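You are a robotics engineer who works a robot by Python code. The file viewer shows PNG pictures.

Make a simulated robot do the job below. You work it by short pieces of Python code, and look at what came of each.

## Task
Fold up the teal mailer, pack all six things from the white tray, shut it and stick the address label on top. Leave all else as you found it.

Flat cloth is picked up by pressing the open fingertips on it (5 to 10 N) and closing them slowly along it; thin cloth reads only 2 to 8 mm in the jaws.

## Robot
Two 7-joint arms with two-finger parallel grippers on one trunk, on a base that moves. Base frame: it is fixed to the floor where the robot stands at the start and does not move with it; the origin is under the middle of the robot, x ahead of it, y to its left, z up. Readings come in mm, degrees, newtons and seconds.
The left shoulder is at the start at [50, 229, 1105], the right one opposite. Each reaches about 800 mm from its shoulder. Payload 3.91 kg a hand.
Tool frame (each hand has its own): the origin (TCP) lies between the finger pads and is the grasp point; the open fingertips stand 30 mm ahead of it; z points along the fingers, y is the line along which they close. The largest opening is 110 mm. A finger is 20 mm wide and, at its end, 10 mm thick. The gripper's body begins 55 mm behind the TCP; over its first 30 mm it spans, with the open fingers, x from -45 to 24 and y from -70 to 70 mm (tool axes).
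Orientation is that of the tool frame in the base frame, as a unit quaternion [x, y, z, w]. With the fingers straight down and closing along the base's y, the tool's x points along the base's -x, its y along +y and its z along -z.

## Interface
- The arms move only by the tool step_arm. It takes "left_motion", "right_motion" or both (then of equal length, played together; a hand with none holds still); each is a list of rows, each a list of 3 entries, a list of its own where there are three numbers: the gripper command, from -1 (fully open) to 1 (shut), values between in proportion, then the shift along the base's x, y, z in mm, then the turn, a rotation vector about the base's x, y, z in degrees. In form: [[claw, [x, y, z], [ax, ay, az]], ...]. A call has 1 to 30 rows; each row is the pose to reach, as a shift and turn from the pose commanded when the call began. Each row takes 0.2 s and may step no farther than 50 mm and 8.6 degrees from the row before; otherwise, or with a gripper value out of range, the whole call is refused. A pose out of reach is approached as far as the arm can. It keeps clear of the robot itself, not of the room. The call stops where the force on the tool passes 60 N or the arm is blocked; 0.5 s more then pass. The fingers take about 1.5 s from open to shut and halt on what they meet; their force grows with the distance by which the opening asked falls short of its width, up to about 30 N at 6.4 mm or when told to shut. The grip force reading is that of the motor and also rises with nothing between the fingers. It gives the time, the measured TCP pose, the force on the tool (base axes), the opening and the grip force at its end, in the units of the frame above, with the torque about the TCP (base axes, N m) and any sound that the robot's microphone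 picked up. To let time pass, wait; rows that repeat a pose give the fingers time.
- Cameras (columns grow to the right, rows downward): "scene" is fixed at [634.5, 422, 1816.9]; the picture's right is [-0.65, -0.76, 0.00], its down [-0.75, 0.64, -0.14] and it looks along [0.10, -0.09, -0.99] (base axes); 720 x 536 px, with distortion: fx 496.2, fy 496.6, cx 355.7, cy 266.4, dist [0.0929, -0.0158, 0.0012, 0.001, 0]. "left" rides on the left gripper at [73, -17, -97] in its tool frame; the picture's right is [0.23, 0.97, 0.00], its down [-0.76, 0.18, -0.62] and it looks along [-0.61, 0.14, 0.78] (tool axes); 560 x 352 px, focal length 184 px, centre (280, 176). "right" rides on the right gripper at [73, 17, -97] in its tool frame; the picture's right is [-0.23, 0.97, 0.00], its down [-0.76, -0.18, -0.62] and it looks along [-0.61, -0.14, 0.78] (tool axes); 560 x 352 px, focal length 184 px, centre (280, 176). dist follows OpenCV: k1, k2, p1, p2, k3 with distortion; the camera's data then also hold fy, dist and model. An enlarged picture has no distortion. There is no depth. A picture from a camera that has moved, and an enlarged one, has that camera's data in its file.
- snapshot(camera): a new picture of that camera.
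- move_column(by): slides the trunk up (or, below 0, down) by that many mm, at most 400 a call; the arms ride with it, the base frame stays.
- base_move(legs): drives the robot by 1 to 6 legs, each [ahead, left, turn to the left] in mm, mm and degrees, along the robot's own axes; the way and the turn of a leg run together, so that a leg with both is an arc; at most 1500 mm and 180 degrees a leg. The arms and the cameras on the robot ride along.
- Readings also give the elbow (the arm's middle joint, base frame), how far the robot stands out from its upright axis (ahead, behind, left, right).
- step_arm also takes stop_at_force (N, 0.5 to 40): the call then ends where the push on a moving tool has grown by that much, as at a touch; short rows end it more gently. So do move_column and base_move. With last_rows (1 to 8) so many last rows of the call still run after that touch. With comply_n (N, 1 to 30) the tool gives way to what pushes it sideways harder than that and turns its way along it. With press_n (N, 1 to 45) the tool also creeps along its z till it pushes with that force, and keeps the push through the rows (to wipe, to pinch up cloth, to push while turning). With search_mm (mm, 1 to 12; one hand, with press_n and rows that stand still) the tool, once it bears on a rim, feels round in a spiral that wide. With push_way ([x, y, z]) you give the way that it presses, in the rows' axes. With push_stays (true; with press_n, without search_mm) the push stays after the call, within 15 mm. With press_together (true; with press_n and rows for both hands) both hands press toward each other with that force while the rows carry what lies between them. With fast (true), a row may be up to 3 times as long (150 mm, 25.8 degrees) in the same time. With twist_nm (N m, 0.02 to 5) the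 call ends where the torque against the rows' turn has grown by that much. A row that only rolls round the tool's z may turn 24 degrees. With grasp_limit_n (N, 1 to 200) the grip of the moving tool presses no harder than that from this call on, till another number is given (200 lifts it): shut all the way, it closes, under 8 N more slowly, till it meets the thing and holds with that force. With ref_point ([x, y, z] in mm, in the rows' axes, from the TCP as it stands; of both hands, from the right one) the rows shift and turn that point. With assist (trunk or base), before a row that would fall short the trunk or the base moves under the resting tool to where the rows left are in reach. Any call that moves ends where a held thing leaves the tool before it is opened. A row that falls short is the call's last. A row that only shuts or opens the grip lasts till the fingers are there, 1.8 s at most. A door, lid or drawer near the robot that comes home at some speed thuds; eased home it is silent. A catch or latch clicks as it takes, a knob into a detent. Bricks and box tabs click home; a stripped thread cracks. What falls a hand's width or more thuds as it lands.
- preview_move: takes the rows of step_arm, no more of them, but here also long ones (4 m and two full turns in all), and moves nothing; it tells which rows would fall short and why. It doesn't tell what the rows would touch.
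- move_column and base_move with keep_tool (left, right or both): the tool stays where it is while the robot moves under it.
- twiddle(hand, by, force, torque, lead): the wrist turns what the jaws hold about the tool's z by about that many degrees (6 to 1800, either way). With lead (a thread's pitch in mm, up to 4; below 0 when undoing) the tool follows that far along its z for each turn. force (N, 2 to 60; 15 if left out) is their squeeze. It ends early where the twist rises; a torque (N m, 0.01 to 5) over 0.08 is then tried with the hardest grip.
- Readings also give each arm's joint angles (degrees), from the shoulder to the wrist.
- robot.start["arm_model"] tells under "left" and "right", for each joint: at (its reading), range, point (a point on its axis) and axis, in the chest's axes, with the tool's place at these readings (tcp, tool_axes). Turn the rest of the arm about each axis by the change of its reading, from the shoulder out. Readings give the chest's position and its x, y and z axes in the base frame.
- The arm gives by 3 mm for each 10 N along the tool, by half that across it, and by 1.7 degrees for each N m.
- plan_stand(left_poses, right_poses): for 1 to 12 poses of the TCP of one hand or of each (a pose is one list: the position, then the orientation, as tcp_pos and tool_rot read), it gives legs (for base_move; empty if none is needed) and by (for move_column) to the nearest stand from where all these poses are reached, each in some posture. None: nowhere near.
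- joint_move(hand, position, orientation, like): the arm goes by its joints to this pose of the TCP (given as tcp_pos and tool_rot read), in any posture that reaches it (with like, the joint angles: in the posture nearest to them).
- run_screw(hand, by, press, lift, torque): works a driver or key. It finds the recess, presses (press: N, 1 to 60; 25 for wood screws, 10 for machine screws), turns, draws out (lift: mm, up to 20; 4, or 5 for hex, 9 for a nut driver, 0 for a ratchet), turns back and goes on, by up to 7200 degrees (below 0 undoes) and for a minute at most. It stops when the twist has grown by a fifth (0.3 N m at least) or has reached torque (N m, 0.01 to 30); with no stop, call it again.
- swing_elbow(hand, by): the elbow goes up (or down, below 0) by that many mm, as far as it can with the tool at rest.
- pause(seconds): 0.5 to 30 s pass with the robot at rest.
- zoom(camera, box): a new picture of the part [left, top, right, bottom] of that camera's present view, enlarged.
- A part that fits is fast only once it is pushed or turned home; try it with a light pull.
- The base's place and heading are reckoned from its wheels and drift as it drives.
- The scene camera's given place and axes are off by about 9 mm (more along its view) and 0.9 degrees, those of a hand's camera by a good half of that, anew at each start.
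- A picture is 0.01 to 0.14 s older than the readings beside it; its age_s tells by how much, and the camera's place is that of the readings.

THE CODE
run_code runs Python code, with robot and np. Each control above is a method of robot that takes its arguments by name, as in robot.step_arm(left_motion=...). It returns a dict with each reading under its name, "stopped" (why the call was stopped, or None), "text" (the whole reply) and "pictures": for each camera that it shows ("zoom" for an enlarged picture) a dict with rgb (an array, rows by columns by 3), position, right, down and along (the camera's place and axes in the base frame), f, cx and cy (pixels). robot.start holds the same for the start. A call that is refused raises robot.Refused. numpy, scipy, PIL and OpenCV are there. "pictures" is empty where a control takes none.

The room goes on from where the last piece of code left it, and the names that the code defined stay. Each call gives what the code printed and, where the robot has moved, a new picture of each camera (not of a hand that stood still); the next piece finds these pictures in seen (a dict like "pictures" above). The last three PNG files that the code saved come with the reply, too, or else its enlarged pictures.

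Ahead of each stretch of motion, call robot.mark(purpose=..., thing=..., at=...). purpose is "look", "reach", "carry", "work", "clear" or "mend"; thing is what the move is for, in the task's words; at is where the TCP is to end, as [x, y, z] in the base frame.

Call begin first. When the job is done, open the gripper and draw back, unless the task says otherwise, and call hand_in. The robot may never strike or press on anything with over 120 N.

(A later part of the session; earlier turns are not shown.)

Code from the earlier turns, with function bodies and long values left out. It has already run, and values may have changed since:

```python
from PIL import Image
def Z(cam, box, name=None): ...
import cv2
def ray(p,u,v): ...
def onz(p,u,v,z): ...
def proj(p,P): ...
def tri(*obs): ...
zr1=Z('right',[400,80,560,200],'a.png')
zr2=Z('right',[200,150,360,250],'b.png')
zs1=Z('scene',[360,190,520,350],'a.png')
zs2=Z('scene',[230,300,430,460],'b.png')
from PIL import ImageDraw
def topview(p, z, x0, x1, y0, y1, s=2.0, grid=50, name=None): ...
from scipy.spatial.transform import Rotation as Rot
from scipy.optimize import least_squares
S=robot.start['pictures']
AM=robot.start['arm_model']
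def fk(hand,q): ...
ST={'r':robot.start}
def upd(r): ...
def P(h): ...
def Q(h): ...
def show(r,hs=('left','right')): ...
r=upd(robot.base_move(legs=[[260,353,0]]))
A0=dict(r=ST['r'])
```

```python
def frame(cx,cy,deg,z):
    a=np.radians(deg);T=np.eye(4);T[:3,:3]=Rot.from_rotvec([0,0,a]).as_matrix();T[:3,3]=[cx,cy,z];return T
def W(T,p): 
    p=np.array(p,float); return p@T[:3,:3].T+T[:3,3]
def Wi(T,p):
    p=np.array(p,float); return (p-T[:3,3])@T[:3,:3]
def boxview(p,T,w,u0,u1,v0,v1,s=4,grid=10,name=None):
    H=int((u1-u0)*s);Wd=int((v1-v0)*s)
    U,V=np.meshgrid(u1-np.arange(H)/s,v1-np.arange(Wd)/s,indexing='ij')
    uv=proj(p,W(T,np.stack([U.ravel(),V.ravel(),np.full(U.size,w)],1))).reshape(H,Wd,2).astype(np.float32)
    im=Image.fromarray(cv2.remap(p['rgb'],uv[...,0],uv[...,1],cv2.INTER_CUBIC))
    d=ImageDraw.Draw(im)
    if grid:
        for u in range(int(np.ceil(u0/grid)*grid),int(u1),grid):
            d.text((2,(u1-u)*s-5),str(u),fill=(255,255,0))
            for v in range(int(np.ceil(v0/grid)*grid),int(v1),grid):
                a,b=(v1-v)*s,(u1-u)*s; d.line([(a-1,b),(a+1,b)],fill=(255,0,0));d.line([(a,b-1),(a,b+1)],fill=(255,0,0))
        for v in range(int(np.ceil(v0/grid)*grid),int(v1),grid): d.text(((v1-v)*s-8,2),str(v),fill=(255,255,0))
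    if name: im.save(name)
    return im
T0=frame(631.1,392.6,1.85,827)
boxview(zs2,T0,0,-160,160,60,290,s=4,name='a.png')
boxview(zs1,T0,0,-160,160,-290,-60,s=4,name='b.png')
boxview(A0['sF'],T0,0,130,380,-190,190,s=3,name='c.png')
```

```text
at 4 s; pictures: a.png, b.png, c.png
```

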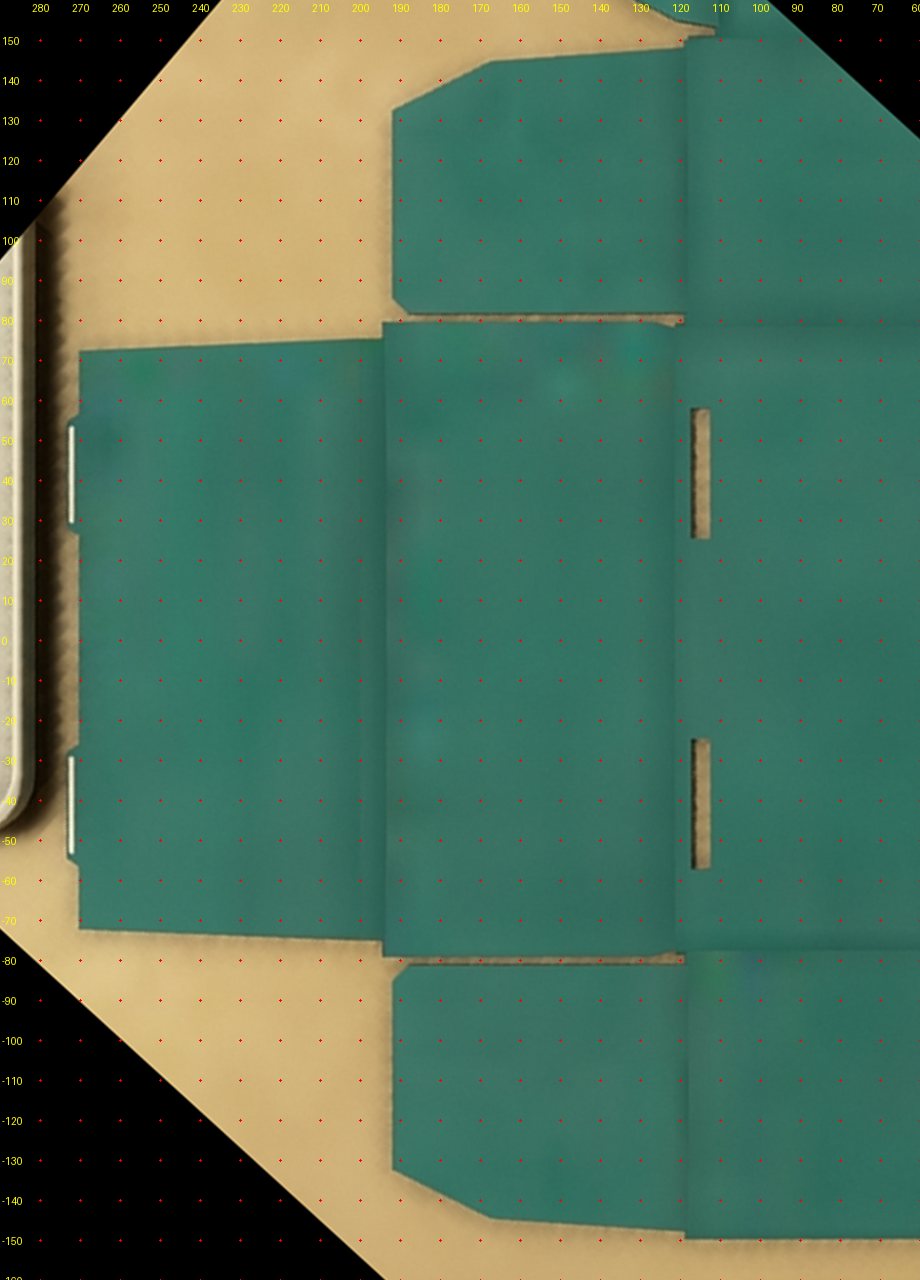

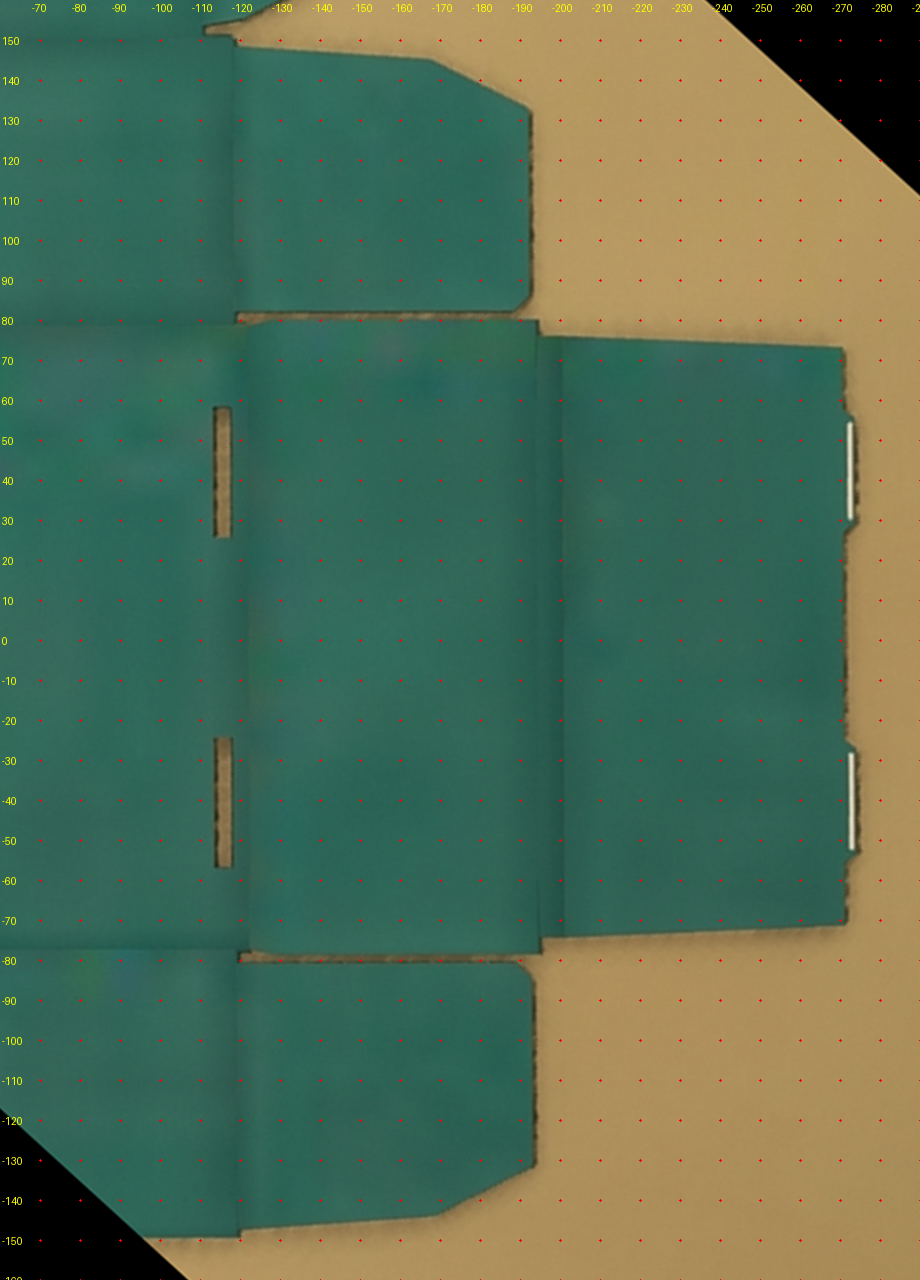

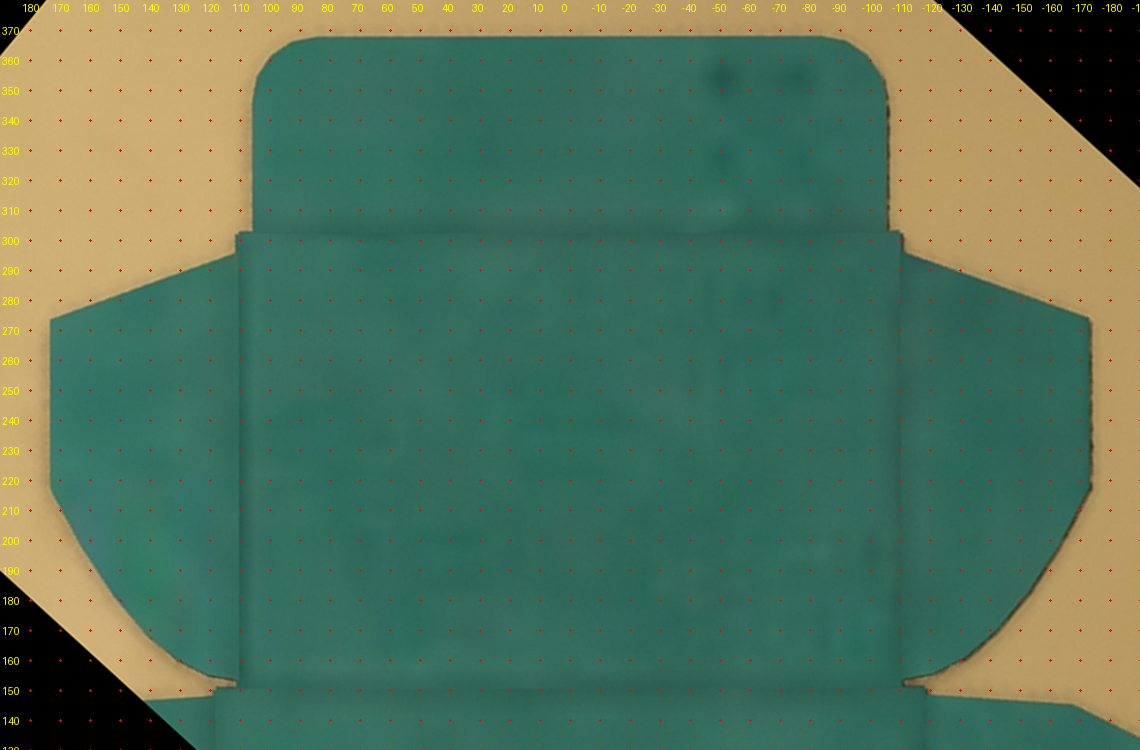

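```python
from scipy.ndimage import map_coordinates, gaussian_filter
def flat_segs():
    L=[]
    for s in (1,-1):
        for e in (1,-1):
            L+=[((e*147.7,s*121),(e*144.2,s*165)),((e*143,s*169),(e*133,s*190.5)),((e*130,s*192.5),(e*87,s*192.5))]
            L+=[((e*75,s*203),(e*72.3,s*268)),((e*70,s*270.5),(e*59,s*270.5))]
        L+=[((-22,s*270.5),(22,s*270.5)),((-150,s*15),(-150,s*116))]
        L+=[((294.5,s*114),(274.5,s*171)),((271,s*173.5),(220,s*173.5)),((305,s*106),(343,s*106))]
    L+=[((367.3,-80),(367.3,80))]
    return L
def flat_pts(step=6):
    pts=[];tan=[]
    for a,b in flat_segs():
        a=np.array(a,float);b=np.array(b,float);n=max(2,int(np.linalg.norm(b-a)/step))
        for t in np.linspace(0,1,n): pts.append([*(a+(b-a)*t),0]);tan.append([*((b-a)/np.linalg.norm(b-a)),0])
    return np.array(pts),np.array(tan)
def tealmap(p):
    im=p['rgb'].astype(float)
    return im
def find_edges(p,Pw,Tw,rng=10):
    # teal/non-teal edge near projected points; returns observed uv, normal, ok
    im=p['rgb'].astype(float); H,Wd=im.shape[:2]
    uv=proj(p,Pw); t=proj(p,Pw+Tw)-uv; t/=np.linalg.norm(t,axis=1)[:,None]; n=np.stack([-t[:,1],t[:,0]],1)
    ss=np.arange(-rng,rng+.01,.25); obs=uv.copy(); ok=np.zeros(len(uv),bool)
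    for i in range(len(uv)):
        q=uv[i]+ss[:,None]*n[i]
        if q[:,0].min()<1 or q[:,1].min()<1 or q[:,0].max()>Wd-2 or q[:,1].max()>H-2: continue
        c=np.stack([np.mean([map_coordinates(im[...,k],[q[:,1]+o*t[i,1],q[:,0]+o*t[i,0]],order=1) for o in (-1,0,1)],0) for k in range(3)],1)
        tl=(c[:,1]-c[:,0])/(c[:,1]+c[:,0]+10)
        a,b=tl[:4].mean(),tl[-4:].mean()
        sg=1
        if b>a: c=c[::-1];tl=tl[::-1];a,b=b,a;sg=-1
        if a<0.2 or b>-0.03 or c[-4:,0].mean()<60 or c[:4,1].mean()<35: continue
        g0=c[:4].mean(0); d=np.linalg.norm(c-g0,axis=1)
        j0=np.argmax(tl<0.1)
        j=max(j0-12,0)
        thr=0.45*min(np.linalg.norm(g0),np.linalg.norm(c[-4:].mean(0)-g0))
        k=np.nonzero(d[j:]>thr)[0]
        if len(k)==0 or j+k[0]==0: continue
        j=j+k[0]; f=(thr-d[j-1])/(d[j]-d[j-1]+1e-9)
        obs[i]=uv[i]+sg*(ss[j-1]+f*.25)*n[i]; ok[i]=True
    return obs,n,ok
def T6(x):
    T=np.eye(4);T[:3,:3]=Rot.from_rotvec(np.radians(x[3:6])).as_matrix();T[:3,3]=x[:3];return T
def fit_flat(pics,x0,free=(0,1,2,3,4,5),pts=None,rngs=(22,14,8,6)):
    Pb,Tb=pts if pts is not None else flat_pts(); x=np.array(x0,float);free=list(free)
    for rng in rngs:
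        T=T6(x);O=[find_edges(p,W(T,Pb),Tb@T[:3,:3].T,rng) for p in pics]
        def res(y):
            xx=x.copy();xx[free]=y;T=T6(xx)
            return np.concatenate([(((proj(p,W(T,Pb))-o)*n).sum(1))[ok] for p,(o,n,ok) in zip(pics,O)])
        s=least_squares(res,x[free],loss='soft_l1',f_scale=0.7);x[free]=s.x
    return x,np.median(np.abs(s.fun)),len(s.fun),O
np.set_printoptions(precision=2,suppress=True)
x0=[631.7,392.3,827,0,0,1.85]
for nm,pics in dict(scene=[zs1,zs2,A0['sF']],r0=[zr1,zr2],r1=[A0['rR'],A0['rL'],A0['rB']],l1=[A0['lB'],A0['lT']]).items():
    x,e,n,O=fit_flat(pics,x0); print(nm,x,round(e,2),n)
```

```text
scene [631.71 392.06 828.4    0.06   0.23   1.95] 0.21 244
r0 [628.53 387.87 831.91  -0.1    0.45   1.78] 0.11 77
r1 [627.02 396.08 833.68  -0.03   0.28   2.14] 0.17 135
l1 [629.45 405.81 822.92  -0.04   0.5    2.03] 0.09 52
at 4 s; pictures: none, as the robot has not moved
```

```python
from scipy.spatial.transform import Slerp
from scipy.interpolate import PchipInterpolator
CLAW={'left':-1.0,'right':-1.0}
def cw(width): return float(np.clip(1-2*width/110.,-1,1))
def ori(zdir,xhint):
    z=np.array(zdir,float);z/=np.linalg.norm(z);x=np.array(xhint,float);x=x-z*(x@z);x/=np.linalg.norm(x)
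    return Rot.from_matrix(np.stack([x,np.cross(z,x),z],1))
def mkpath(h,wps,step,astep):
    ps=[P(h)];rs=[Q(h)];cs=[CLAW[h]]
    for w in wps:
        ps.append(np.array(w[0],float) if w[0] is not None else ps[-1]);rs.append(w[1] if len(w)>1 and w[1] is not None else rs[-1]);cs.append(w[2] if len(w)>2 and w[2] is not None else cs[-1])
    s=[0]
    for i in range(1,len(ps)):
        s.append(s[-1]+max(np.linalg.norm(ps[i]-ps[i-1])/step,np.degrees((rs[i]*rs[i-1].inv()).magnitude())/astep,abs(cs[i]-cs[i-1])/0.3,1e-3))
    return np.array(s),np.array(ps),rs,np.array(cs)
def sample(path,N,ease=True,smooth=True):
    s,ps,rs,cs=path
    v=np.ones(N)
    if ease and N>=5: v[0]=.5;v[-1]=.3;v[-2]=.7
    t=np.cumsum(v)/v.sum()*s[-1];t=np.minimum(t,s[-1])
    pp=PchipInterpolator(s,ps)(t) if smooth and len(s)>2 else np.stack([np.interp(t,s,ps[:,k]) for k in range(3)],1)
    rr=Slerp(s,Rot.concatenate(rs))(t);cc=np.interp(t,s,cs)
    return pp,rr,cc
def torows(p0,r0,pp,rr,cc):
    return [[float(cc[i]),[float(a) for a in pp[i]-p0],[float(a) for a in np.degrees((rr[i]*r0.inv()).as_rotvec())]] for i in range(len(pp))]
def plan(left=None,right=None,step=36,astep=7.5,hold=0,smooth=True):
    paths={h:mkpath(h,w,step,astep) for h,w in (('left',left),('right',right)) if w}
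    N=int(np.ceil(max(p[0][-1] for p in paths.values())));N=max(N,1)
    if N>=3:N+=2
    while True:
        out={};ok=True
        for h,p in paths.items():
            pp,rr,cc=sample(p,N,smooth=smooth)
            if np.linalg.norm(np.diff(np.vstack([P(h),pp]),axis=0),axis=1).max()>49: ok=False
            rows=torows(P(h),Q(h),pp,rr,cc);out[h+'_motion']=rows+[rows[-1]]*hold
        if ok: return out
        N+=1
def step(**kw):
    r=robot.step_arm(**kw);upd(r)
    for h in ('left','right'):
        if kw.get(h+'_motion'): CLAW[h]=kw[h+'_motion'][-1][0]
    return r
def go(left=None,right=None,step_=36,astep=7.5,hold=0,smooth=True,quiet=False,**kw):
    m=plan(left,right,step_,astep,hold,smooth);r=step(**m,**kw)
    if not quiet: show(r,[h for h in ('left','right') if h+'_motion' in m])
    return r
def pv(left=None,right=None,**kw):
    m=plan(left,right,**kw);print(len(list(m.values())[0]),'rows:',robot.preview_move(**m)['text'])
def ik(h,pos,R,q0=None,elb=None):
    r=ST['r'];c=np.array(r['chest position']);Ax=np.array(r['chest axes']).T
    pl=Ax.T@(np.array(pos)-c);Rl=Ax.T@R.as_matrix();q0=np.array(q0 if q0 is not None else r[h+'_joint angles'],float);rg=np.array(AM[h]['range'])
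    def f(q):
        p,M,pts=fk(h,q);return np.concatenate([(p-pl),200*Rot.from_matrix(M@Rl.T).as_rotvec(),0.01*(q-q0)])
    s=least_squares(f,np.clip(q0,rg[:,0]+1,rg[:,1]-1),bounds=(rg[:,0],rg[:,1]))
    return s.x,np.linalg.norm(s.fun[:6]),fk(h,s.x)[2][3]@Ax.T+c
print('chest front',[onz(seen['scene'],458,490,z) for z in (1050,1150,1250)])
TB=frame(628.5,400,2.05,828)
def D(v): return TB[:3,:3]@np.array(v,float)
Rh=ori(D([0,1,-1]),D([0,1,1]))
tR=W(TB,[0,-218,0])-Rh.apply([-10,0,30])
Rl=ori(D([np.sin(np.radians(8)),0,-1]),D([0,1,0]))
tL=W(TB,[-150-25,60,60])-Rl.apply([0,-55,30])
print(tR,tL,Rl.as_matrix())
print(ik('right',tR,Rh),ik('left',tL,Rl))
pv(right=[(tR+[0,0,45],Rh)],left=[(tL+[30,0,60],Rl)])
```

```text
chest front [array([ 372.22,  452.73, 1050.  ]), array([ 406.42,  448.72, 1150.  ]), array([ 440.62,  444.71, 1250.  ])]
[636.8  168.01 856.28] [501.77 455.5  925.3 ] [[-0.04  0.99  0.14]
 [ 1.    0.04  0.  ]
 [ 0.    0.14 -0.99]]
(array([  86.74,   68.86, -108.65,  115.43,  -56.67,   44.41,  -68.64]), np.float64(0.0034070300997473815), array([ 439.76, -164.76, 1091.71])) (array([-66.  , 147.  ,  71.96, 144.  ,  94.48, -73.75,  19.84]), np.float64(17.972924438239197), array([ 561.47,  728.26, 1209.72]))
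15 rows: left hand would fall short: row 9, 10, 11 (row 9: joint 4 at its end (1 is at the shoulder); short by 21.0 mm and 7.0 degrees; the last pose is in reach with the trunk moved by 50.0 mm; with assist the robot looks for a place from which the rows are in reach)
at 4 s; pictures: scene
```

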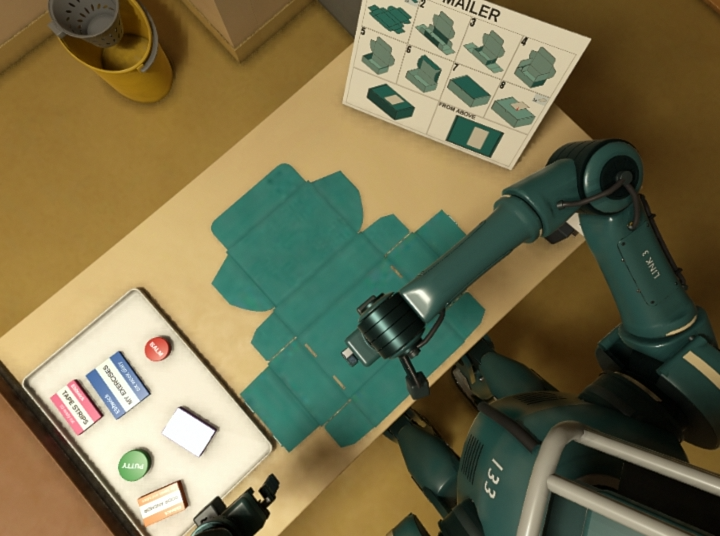

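```python
Rl=ori(D([np.tan(np.radians(2.2)),0,-1]),D([0,1,0]))
tL=W(TB,[-150-5,-35,45])-Rl.apply([0,-55,30])
print(tL, ik('left',tL,Rl))
wl=[(np.array([560,560,990.]),Slerp([0,1],Rot.concatenate([Q('left'),Rl]))(0.5)),(tL,Rl)]
wr=[(np.array([630,230,990.]),Slerp([0,1],Rot.concatenate([Q('right'),Rh]))(0.65)),(tR+[0,0,30],Rh)]
pv(left=wl,right=wr)
```

```text
[528.62 361.4  905.09] (array([-66.  , 147.  ,  68.23, 138.33,  94.57, -58.65,  13.42]), np.float64(65.11439799116354), array([ 561.75,  728.63, 1208.5 ]))
15 rows: every row is in reach
at 4 s; pictures: scene
```

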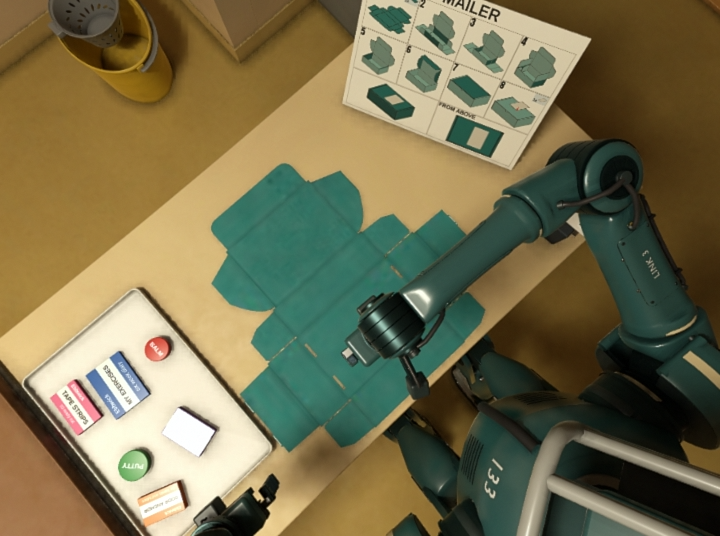

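```python
robot.mark(purpose='reach',thing='teal mailer',at=[float(a) for a in tL])
r=go(left=wl,right=wr)
A1=dict(r=r,right=seen.get('right'))
```

```text
t 9.3 stopped None
  left [528.8 360.2 902.9] z [0.04, 0.001, -0.999] x [-0.04, 0.999, -0.001] F [0.0, 0.5, -0.2] w 110.1 gf 0.0 q [91.9, 16.4, -94.1, 128.5, 87.0, -87.1, 24.6]
  right [636.6 168.3 886.1] z [-0.024, 0.705, -0.708] x [-0.028, 0.708, 0.706] F [0.1, 0.1, 0.2] w 110.1 gf 0.0 q [83.2, 71.0, -98.7, 117.3, -58.8, 49.9, -63.6]
at 9 s; pictures: scene, right, left
```

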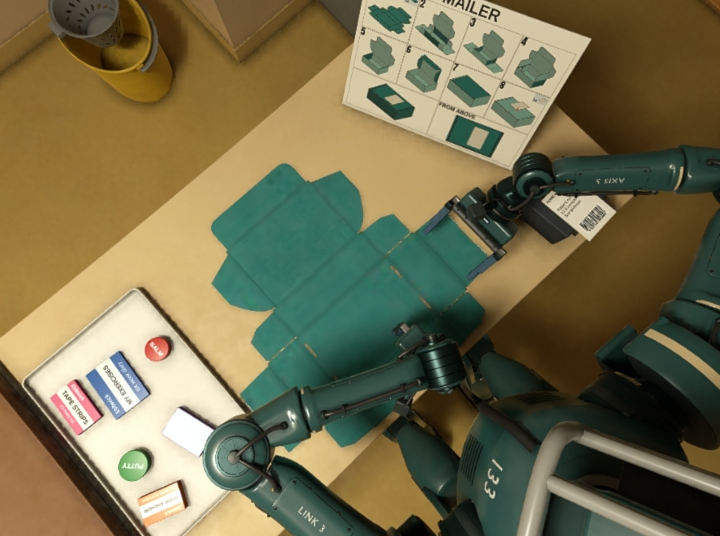

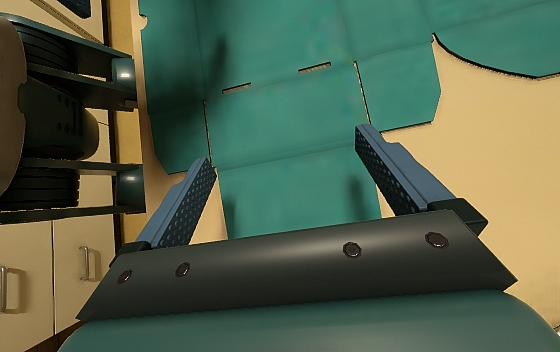

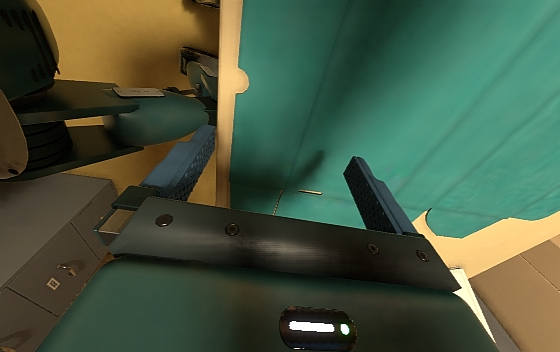

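```python
A1['right']=seen['right'];A1['left']=seen['left'];A1['scene']=seen['scene']
A1['r1']=Z('right',[130,0,330,200]);A1['r2']=Z('right',[330,0,560,200]);A1['r3']=Z('right',[200,140,400,250])
A1['l1']=Z('left',[190,0,330,220]);A1['l2']=Z('left',[400,170,560,260])
def mark_pts(p,pts,name,col=(255,0,0),scale=1):
    im=Image.fromarray(p['rgb']).resize((p['rgb'].shape[1]*scale,p['rgb'].shape[0]*scale),Image.BICUBIC);d=ImageDraw.Draw(im)
    for u,v in (proj(p,pts)+.5)*scale-.5: d.ellipse([u-2,v-2,u+2,v+2],outline=col)
    if name: im.save(name)
    return im
def tipc(h): return np.array([P(h)+Q(h).apply([x,y,30]) for x in(-10,10) for y in(-65,-55,55,65)])
ims=[]
for h,bx in (('left',[170,110,250,170]),('left',[315,140,395,200]),('right',[160,140,240,200]),('right',[325,110,405,170])):
    z=Z(h,bx);A1['f'+h+str(bx[0])]=z;ims.append(mark_pts(z,tipc(h),None))
im=Image.new('RGB',(1120,704))
for i,a in enumerate(ims): im.paste(a,((i%2)*560,(i//2)*352))
im.save('a.png')
```

```text
at 9 s; pictures: a.png
```

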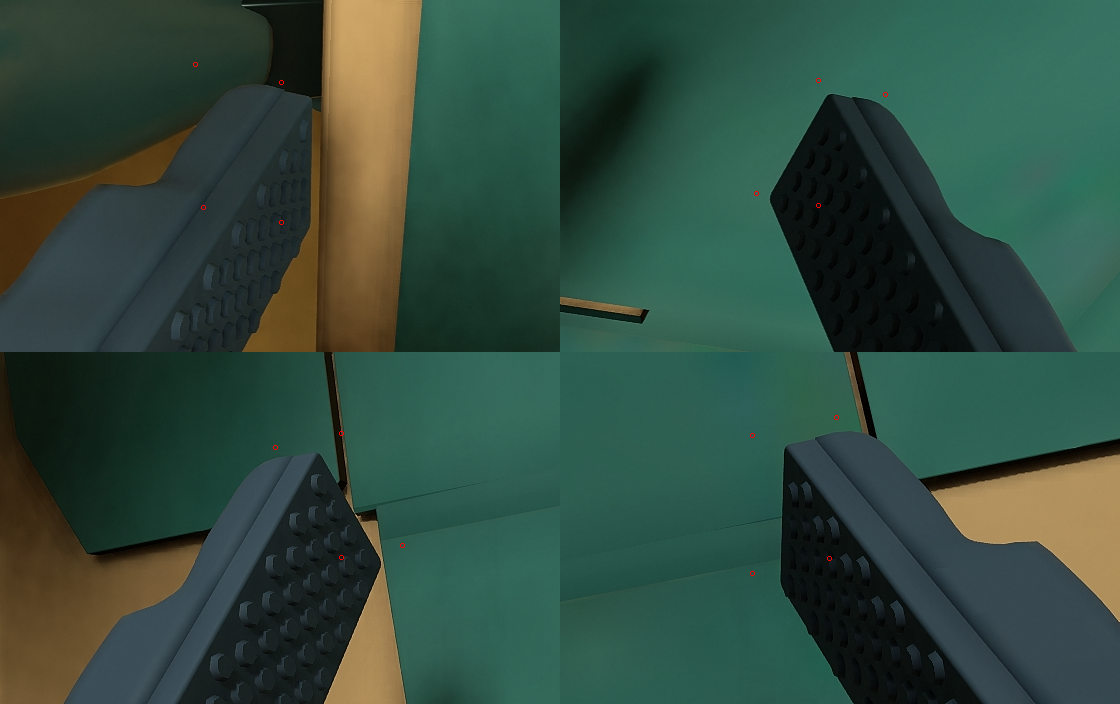

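```python
CAL={'left':np.zeros(6),'right':np.zeros(6)}
def tag(p,h,r):
    p=dict(p);p['hand']=h;p['tp']=np.array(r[h+'_tcp_pos'],float);p['tR']=Rot.from_quat(r[h+'_tool_rot']);return p
def fix(p,c=None):
    if 'hand' not in p: return p
    c=CAL[p['hand']] if c is None else c
    q={k:v for k,v in p.items() if k!='hand'};R=Rot.from_rotvec(p['tR'].apply(np.radians(c[3:])))
    q['position']=np.array(p['position'])+p['tR'].apply(c[:3])
    for k in ('right','down','along'): q[k]=R.apply(np.array(p[k],float))
    return q
Pb,Tb=flat_pts(5)
an=np.radians(np.linspace(-70,70,11));Pb=np.vstack([Pb,np.stack([-150+10.6*np.cos(an),10.6*np.sin(an),0*an],1)]);Tb=np.vstack([Tb,np.stack([-np.sin(an),np.cos(an),0*an],1)])
PIC=[tag(A0[k],'right',A0['r']) for k in('rR','rL','rB')]+[tag(A0[k],'left',A0['r']) for k in('lB','lT')]+[tag(A1[k],'right',A1['r']) for k in('r1','r2','r3')]+[tag(A1[k],'left',A1['r']) for k in('l1','l2')]
FING=[('left','fleft170',-1,[(311,96),(311,229)]),('left','fleft315',1,[(271,93),(209,200)]),('right','fright160',-1,[(318,100),(382,211)]),('right','fright325',1,[(226,93),(221,232)])]
def unpack(x): return {'left':x[:6],'right':x[6:12]},frame(x[12],x[13],x[15],x[14]),x[16],x[17:20]
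x=np.concatenate([np.zeros(12),[628.5,400,828,2.05,1.0,10,55.5,30]])
def fres(x):
    C,T,sc,fg=unpack(x);o=[]
    for h,k,s,uv in FING:
        p=tag(A1[k],h,A1['r']);pts=[p['tp']+p['tR'].apply([a*fg[0],s*fg[1],fg[2]]) for a in(1,-1)]
        o.append(((proj(fix(p,C[h]),pts)-np.array(uv))/1.5).ravel())
    o+= [x[[0,1,2,6,7,8]]/3,x[[3,4,5,9,10,11]]/0.35,[(sc-1)/0.01,(fg[0]-10)/.5,(fg[1]-55.5)/.5,(fg[2]-30)/.4]]
    return np.concatenate(o)
x=least_squares(fres,x).x;print(x)
for rng in (25,16,10,7):
    C,T,sc,fg=unpack(x);O=[find_edges(fix(p,C[p['hand']]),W(T,Pb*sc),Tb@T[:3,:3].T,rng) for p in PIC]
    def eres(x):
        C,T,sc,fg=unpack(x);return [(((proj(fix(p,C[p['hand']]),W(T,Pb*sc))-o)*n).sum(1))[ok]/2.0 for p,(o,n,ok) in zip(PIC,O)]
    x=least_squares(lambda x:np.concatenate([fres(x)]+eres(x)),x,loss='soft_l1').x
print(x);print([(len(e),round(float(2*np.median(np.abs(e))),2) if len(e) else None) for e in eres(x)]);print(fres(x))
XC=x.copy()
```

```text
[     2.51     -3.25     -3.29      0.2       0.03     -0.14     -1.89
     -1.02      7.47     -0.05     -0.1      -0.11   -342.53   1082.75
    129.56 -12557.48      1.        9.73     55.73     29.93]
[     2.24     -3.24     -2.79      0.17      0.04     -0.15     -2.01
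     -0.97      8.02     -0.02     -0.16     -0.1    1033.19    282.81
    958.55 -12380.9       1.        9.7      55.56     29.99]
[(0, None), (0, None), (3, 0.0), (0, None), (0, None), (0, None), (0, None), (0, None), (0, None), (0, None)]
[ 0.44  0.67 -1.09 -0.49 -0.32  0.16  0.79 -0.39  0.06 -0.52  0.2   0.5
 -0.63 -0.62  0.35  0.78  0.75 -1.08 -0.93 -0.67 -0.32  2.67  0.5   0.11
 -0.43 -0.05 -0.44 -0.27  0.   -0.6   0.12 -0.03]
at 9 s; pictures: none, as the robot has not moved
```

```python
x=XC.copy();x[12:16]=[628.5,400,828,2.05]
for rng in (25,16,10,7):
    C,T,sc,fg=unpack(x);O=[find_edges(fix(p,C[p['hand']]),W(T,Pb*sc),Tb@T[:3,:3].T,rng) for p in PIC]
    x=least_squares(lambda x:np.concatenate([fres(x)]+eres(x)),x,loss='soft_l1',x_scale=[1]*16+[.01,1,1,1]).x
    print(x[12:17])
print(x);print([(len(e),round(float(2*np.median(np.abs(e))),2) if len(e) else None) for e in eres(x)]);print(fres(x))
XC=x.copy()
```

```text
[630.79 396.82 823.68   2.23   1.02]
[630.81 396.73 823.5    2.2    1.02]
[630.72 396.64 823.56   2.19   1.01]
[630.72 396.67 823.66   2.2    1.01]
[  4.45  -3.55  -4.47   0.21  -0.41  -0.1   -0.52  -1.     6.2   -0.15
  -0.33  -0.13 630.72 396.67 823.66   2.2    1.01   9.86  56.42  29.84]
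[(51, 0.25), (22, 0.4), (71, 0.15), (50, 0.3), (14, 0.3), (35, 0.18), (22, 0.4), (17, 0.62), (35, 0.45), (35, 0.21)]
[ 1.1   0.82 -0.2  -0.67  0.21  0.03  1.13 -0.83 -0.35 -0.26 -0.06  0.74
 -0.89 -0.7  -0.06  0.62  1.48 -1.18 -1.49 -0.17 -0.33  2.07  0.6  -1.17
 -0.3  -0.42 -0.94 -0.37  1.45 -0.27  1.84 -0.39]
at 9 s; pictures: none, as the robot has not moved
```

```python
CAL,TB,SC,_=unpack(XC);CAL={k:v.copy() for k,v in CAL.items()}
print(SC)
Rh=ori(D([0,1,-1]),D([0,1,1]))
tR=W(TB,[0,-222,0])-Rh.apply([-10,0,30])
robot.mark(purpose='work',thing='teal mailer: hold it down',at=[float(a) for a in tR])
go(right=[(tR+[0,0,6],Rh)],step_=14)
r=step(right_motion=[[-1,[0,0,0],[0,0,0]]]*8,press_n=22,push_way=[0,0,-1],push_stays=True)
print(r['text'])
print('tips',[P('right')+Q('right').apply([-10,y,30]) for y in(-60,60)])
```

```text
1.0144719355115734
t 10.8 stopped None
  right [639.2 160.1 858.6] z [-0.023, 0.708, -0.706] x [-0.027, 0.706, 0.708] F [0.3, -0.3, 0.1] w 110.1 gf 0.1 q [79.4, 70.5, -99.4, 114.8, -58.7, 48.1, -68.1]
time: 12.6
left_tcp_pos: [527.2, 362.0, 903.7]
left_tool_rot: [0.693, 0.721, 0.015, 0.014]
left_force: [-0.3, -0.7, -0.6]
left_mean force: [0.06, 0.03, -0.01]
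left_wrist_torque: [0.02, -0.01, 0.02]
left_grip_width: 110.1
left_gripper_force: 0.0
left_joint angles: [91.8, 16.4, -94.1, 128.5, 87.0, -87.1, 24.5]
left_elbow: [611.9, 646.6, 1116.6]
right_tcp_pos: [640.8, 160.6, 850.2]
right_tool_rot: [0.64, 0.663, 0.271, -0.279]
right_force: [-0.7, -0.3, 20.0]
right_mean force: [-0.53, -0.73, 15.81]
right_still pressing with: 22
right_wrist_torque: [0.22, 0.29, 0.0]
right_grip_width: 110.1
right_gripper_force: 0.1
right_joint angles: [77.6, 69.9, -99.1, 113.3, -57.6, 47.3, -70.4]
right_elbow: [434.9, -165.6, 1075.8]
right joints allow a turn about the tool's z of: [260.0, -100.0]
trunk travel left (down, up): [-325.0, 178.0]
robot x, y, heading: [260.0, 346.4, -0.2]
stands out: [451.0, 295.0, 358.0, 578.0]
chest position: [261.6, 348.4, 1105.4]
chest axes: [[1.0, -0.0013, 0.0013], [0.0013, 1.0, -0.0006], [-0.0013, 0.0006, 1.0]]
tips [array([580.4 , 173.05, 821.97]), array([700.33, 177.17, 822.24])]
at 13 s; pictures: scene, right
```

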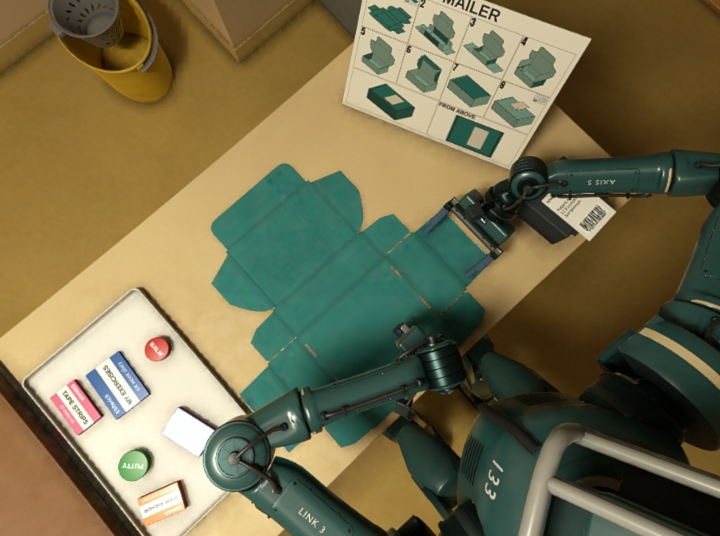

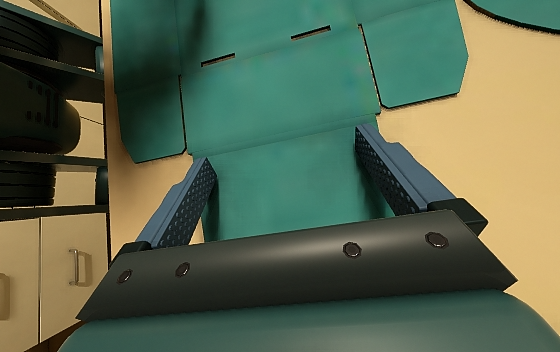

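```python
def padL(s=-1,h='left'): return Wi(TB,P(h)+Q(h).apply([0,s*ST['r'][h+'_grip_width']/2,30]))
Rl=ori(D([np.tan(np.radians(2.2)),0,-1]),D([0,1,0]))
tL=W(TB,[-156.2,-35,2.5])-Rl.apply([0,-55,30])
robot.mark(purpose='reach',thing='teal mailer: front wall edge',at=[float(a) for a in tL-[0,0,4]])
go(left=[(tL,Rl)],step_=16);print(padL())
r=step(left_motion=[[-1,[0,0,-0.7*i],[0,0,0]] for i in range(1,12)],stop_at_force=1.8)
show(r);print(padL(),padL(1))
z=Z('left',[170,90,270,170],'a.png')
```

```text
t 14.8 stopped None
  left [530.9 357.  858.3] z [0.041, 0.002, -0.999] x [-0.04, 0.999, 0.001] F [-0.2, 0.4, 0.2] w 110.1 gf 0.1 q [87.1, 15.4, -99.9, 126.3, 79.3, -84.1, 24.3]
[-155.04  -35.86    2.41]
t 17.4 stopped stopped in row 10 (left hand): the force on the tool changed by as much as was asked; the commanded pose now lies on the row's line, as far along as the tool got
  left [531.2 355.9 853.1] z [0.038, 0.002, -0.999] x [-0.041, 0.999, 0.001] F [-0.5, 0.4, -1.3] w 110.1 gf 0.1 q [86.8, 15.1, -101.3, 125.9, 78.3, -83.0, 24.4]
  right [640.8 160.5 850.1] z [-0.026, 0.718, -0.695] x [-0.026, 0.695, 0.719] F [1.0, -0.1, 21.7] w 110.1 gf 0.1 q [77.2, 69.8, -99.2, 113.1, -57.5, 47.0, -70.9]
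[-154.87  -37.05   -2.64] [-44.85 -36.75   1.57]
at 17 s; pictures: scene, left, a.png
```

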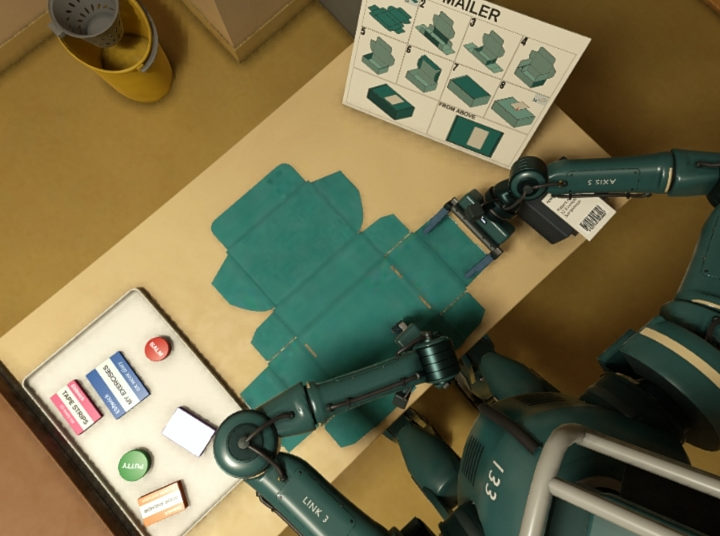

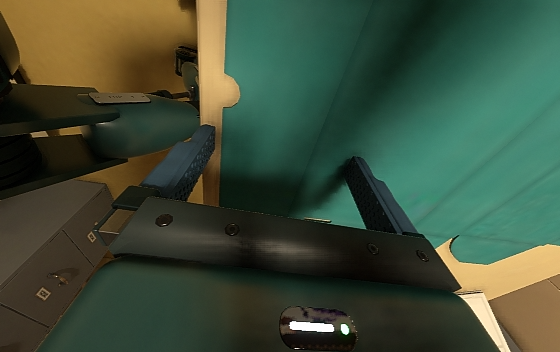

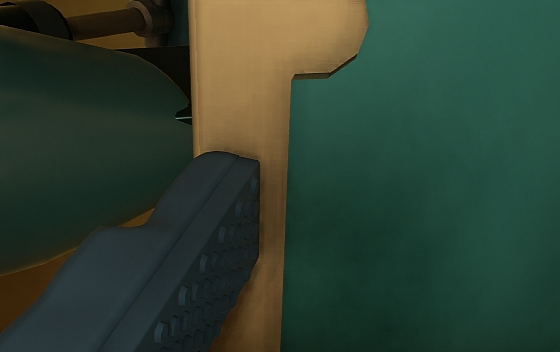

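```python
robot.mark(purpose='work',thing='teal mailer: raise the front wall',at=[float(a) for a in W(TB,[-10,-37,75])])
def fl(v): return [float(a) for a in v]
r=step(left_motion=[[-1,fl(D([0.5*i,0,0])),[0,0,0]] for i in range(1,14)],stop_at_force=3)
show(r);print(padL(),padL(1))
z=Z('left',[170,90,270,170],'a.png')
```

```text
t 20.3 stopped stopped in row 12 (left hand): the force on the tool changed by as much as was asked; the commanded pose now lies on the row's line, as far along as the tool got
  left [535.2 355.7 853.1] z [0.038, 0.002, -0.999] x [-0.037, 0.999, 0.001] F [-0.9, 0.2, 1.5] w 110.1 gf 0.1 q [86.8, 15.5, -101.2, 125.2, 78.5, -82.9, 23.2]
  right [640.8 160.4 850.1] z [-0.026, 0.718, -0.695] x [-0.026, 0.695, 0.719] F [-0.3, 0.3, 21.9] w 110.1 gf 0.0 q [77.2, 69.8, -99.2, 113.1, -57.5, 47.0, -70.8]
[-150.88  -37.17   -2.64] [-40.86 -37.34   1.57]
at 20 s; pictures: scene, left, a.png
```

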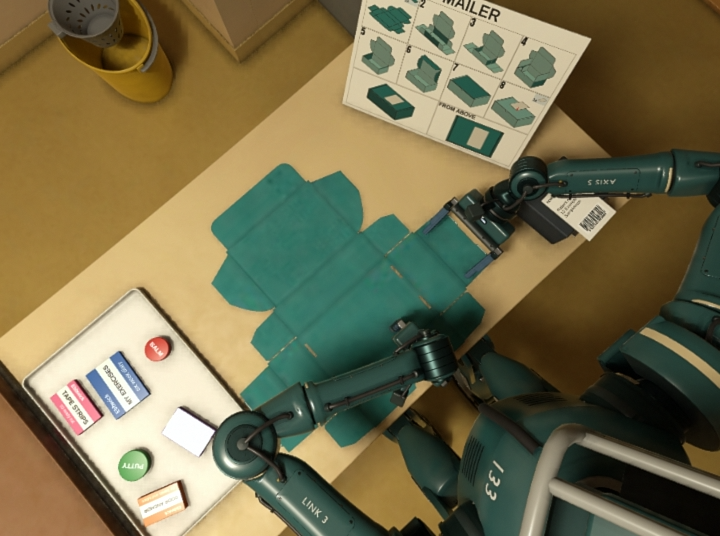

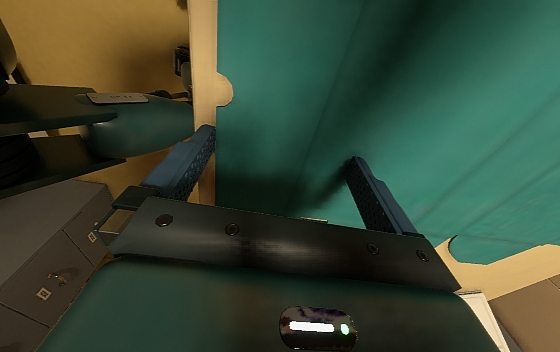

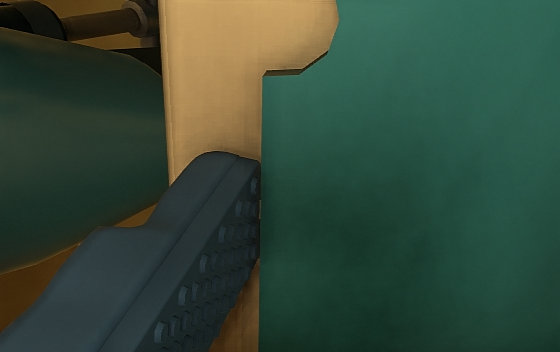

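```python
L=73.
rows=[[-1,fl(D([0.9,0,0])),[0,0,0]]]*2
for th in (1.5,4,7.5,12,16.5,21,25):
    a=np.radians(th);rows.append([-1,fl(D([L*(1-np.cos(a))+1.0+0.6*th/25,0,L*np.sin(a)])),[0,0,0]])
rows+=[rows[-1]]*2
r=step(left_motion=rows);show(r);print(r.get('left_mean force'),r.get('right_mean force'));print(padL())
z=Z('left',[150,50,330,190],'a.png')
```

```text
t 22.5 stopped None
  left [543.4 356.1 884.8] z [0.038, 0.002, -0.999] x [-0.037, 0.999, 0.001] F [-0.5, -0.4, 0.0] w 110.1 gf 0.2 q [89.8, 16.4, -97.0, 125.2, 83.8, -85.1, 21.3]
  right [640.9 161.1 850.1] z [-0.024, 0.715, -0.698] x [-0.025, 0.698, 0.716] F [0.3, -1.5, 21.8] w 110.1 gf 0.1 q [77.2, 69.7, -99.2, 113.1, -57.6, 46.9, -70.7]
[-0.2, 0.07, 0.26] [-0.15, -0.73, 21.68]
[-142.67  -37.08   29.06]
at 23 s; pictures: scene, left, a.png
```

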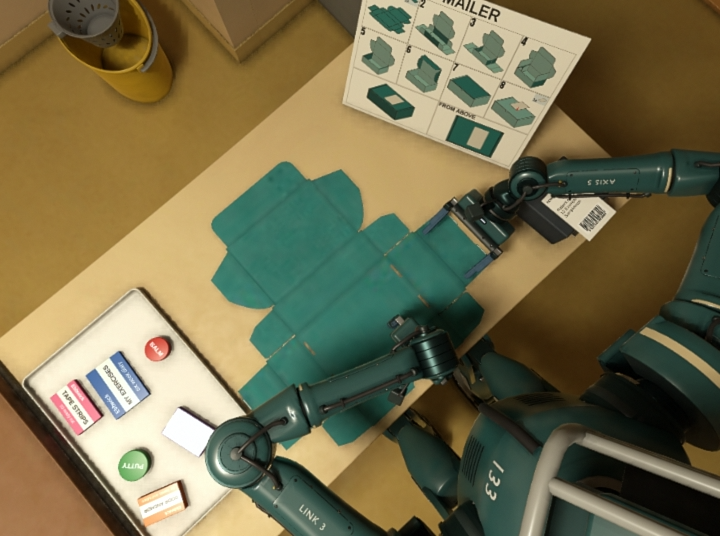

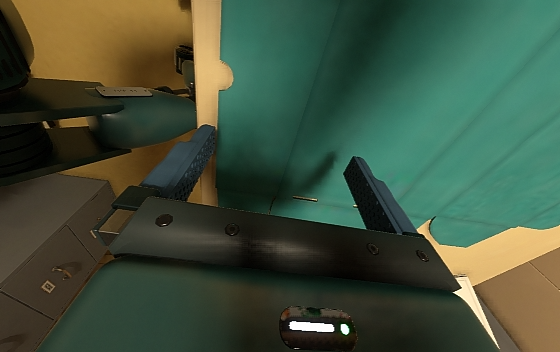

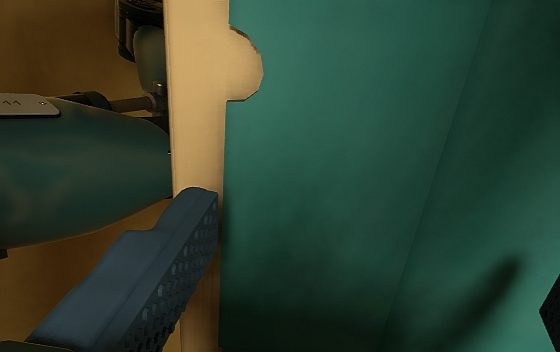

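```python
def snap(h,box=None):
    p=Z(h,box) if box else robot.snapshot(camera=h)['pictures'][h]
    return fix(tag(p,h,ST['r'])) if h!='scene' else p
Ps=Pb*SC
# scene camera alignment from the earlier, untouched blank
xs,e,n,_=fit_flat([zs1,zs2,A0['sF']],[631.7,392,815,0,0,1.95],pts=(Ps,Tb));print(xs,e,n)
TS=TB@np.linalg.inv(T6(xs))
def fixs(p):
    q=dict(p);q['position']=W(TS,p['position'])
    for k in('right','down','along'): q[k]=TS[:3,:3]@np.array(p[k],float)
    return q
def sc_(box=None,name=None):
    p=Z('scene',box,name) if box else robot.snapshot(camera='scene')['pictures']['scene']
    return fixs(p)
xB=[630.72,396.67,823.66,0,0,2.2]
pics=[sc_([200,150,380,320]),sc_([230,290,430,460]),sc_([360,190,520,350])]
x1,e,n,_=fit_flat(pics,xB,free=(0,1,5),pts=(Ps,Tb));print('scene',x1,e,n)
pr=[snap('right',[100,0,330,200]),snap('right',[330,0,560,200])]
x2,e,n,_=fit_flat(pr,xB,free=(0,1,5),pts=(Ps,Tb));print('right',x2,e,n)
pl=snap('left',[150,0,330,220])
T=T6(x1);ims=[]
im=mark_pts(pl,W(T,Ps),'a.png',scale=2)
mark_pts(pr[0],W(T,Ps),'b.png',scale=2)
```

```text
[631.67 391.63 814.09   0.06   0.22   1.95] 0.20298327396748517 305
scene [633.84 396.87 823.66   0.     0.     1.52] 0.22189327489563226 244
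right [635.36 396.74 823.66   0.     0.     1.55] 0.4998447634272147 24
at 23 s; pictures: a.png, b.png
```

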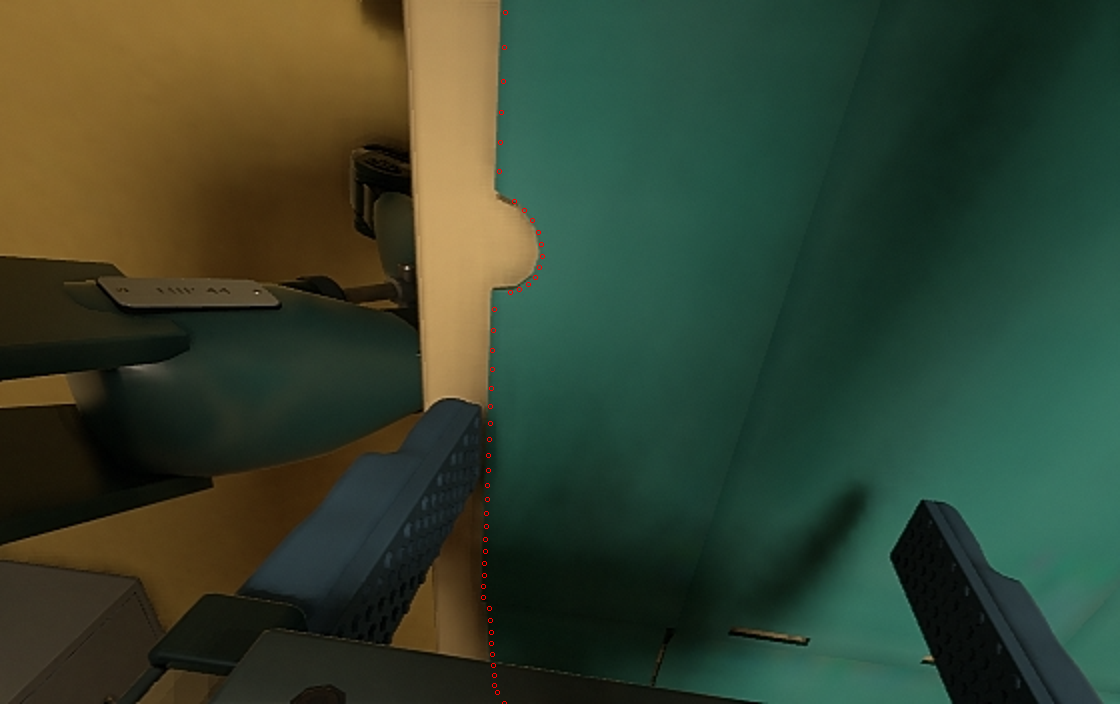

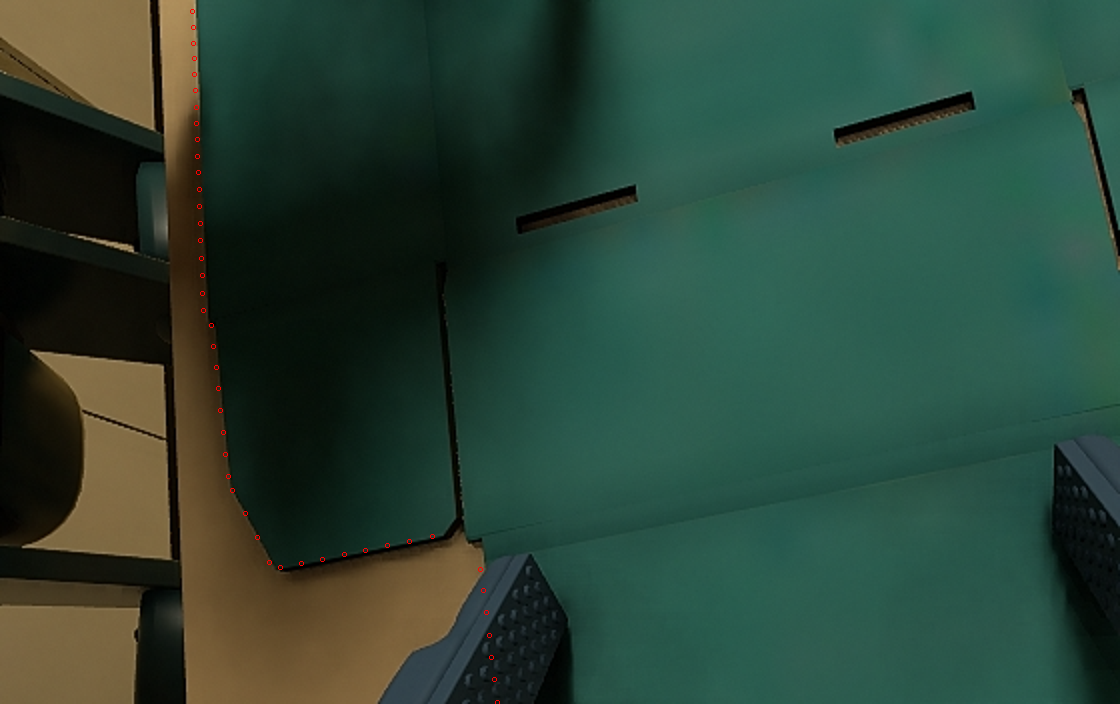

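```python
print(ST['r']['right_wrist_torque'])
TB=T6([634.3,396.85,823.66,0,0,1.53])
Rl=ori(D([np.tan(np.radians(2.0)),0,-1]),D([0,1,0]))
tL=W(TB,[-155.5,-95,0.8])-Rl.apply([0,-55,30])
robot.mark(purpose='mend',thing='teal mailer: front wall edge',at=fl(tL))
r=step(right_motion=[[-1,[0,0,0],[0,0,0]]]*5,press_n=35,push_way=[0,0,-1],push_stays=True)
show(r);print(r['right_wrist_torque'])
go(left=[(tL+D([-2,12,14]),Rl),(tL,Rl)],step_=18);print(padL())
r=step(left_motion=[[-1,[0,0,-0.6*i],[0,0,0]] for i in range(1,11)],stop_at_force=2.5)
show(r);print(padL(),padL(1))
z=Z('left',[170,90,270,170],'a.png')
```

```text
[0.27, 0.34, -0.01]
t 23.7 stopped None
  left [541.7 356.8 884.2] z [0.038, 0.002, -0.999] x [-0.037, 0.999, 0.001] F [0.3, -0.3, 0.3] w 110.1 gf 0.0 q [89.8, 16.4, -97.0, 125.2, 83.8, -85.1, 21.3]
  right [641.9 160.6 850.2] z [-0.023, 0.725, -0.689] x [-0.024, 0.688, 0.725] F [0.0, -0.4, 34.7] w 110.1 gf 0.0 q [76.6, 69.6, -98.8, 112.6, -56.6, 46.9, -71.7]
[0.46, 0.51, 0.03]
t 25.3 stopped None
  left [536.5 298.9 856.9] z [0.035, 0.005, -0.999] x [-0.026, 1.0, 0.004] F [-0.2, 0.9, -0.9] w 110.1 gf 0.0 q [86.1, 4.5, -99.2, 115.2, 80.9, -84.1, 23.3]
[-154.33  -95.12    1.31]
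t 27.9 stopped stopped in row 10 (left hand): the force on the tool changed by as much as was asked; the commanded pose now lies on the row's line, as far along as the tool got
  left [536.4 299.5 852.1] z [0.034, 0.003, -0.999] x [-0.025, 1.0, 0.002] F [1.2, 0.2, 0.5] w 110.0 gf 0.0 q [85.7, 4.5, -99.6, 115.1, 80.4, -83.8, 23.2]
  right [642.  160.8 850.2] z [-0.026, 0.724, -0.689] x [-0.026, 0.688, 0.725] F [0.7, 0.8, 33.7] w 110.1 gf 0.1 q [76.6, 69.6, -98.8, 112.6, -56.6, 46.9, -71.8]
[-154.41  -94.56   -3.41] [-44.48 -94.7    0.33]
at 28 s; pictures: scene, left, a.png
```

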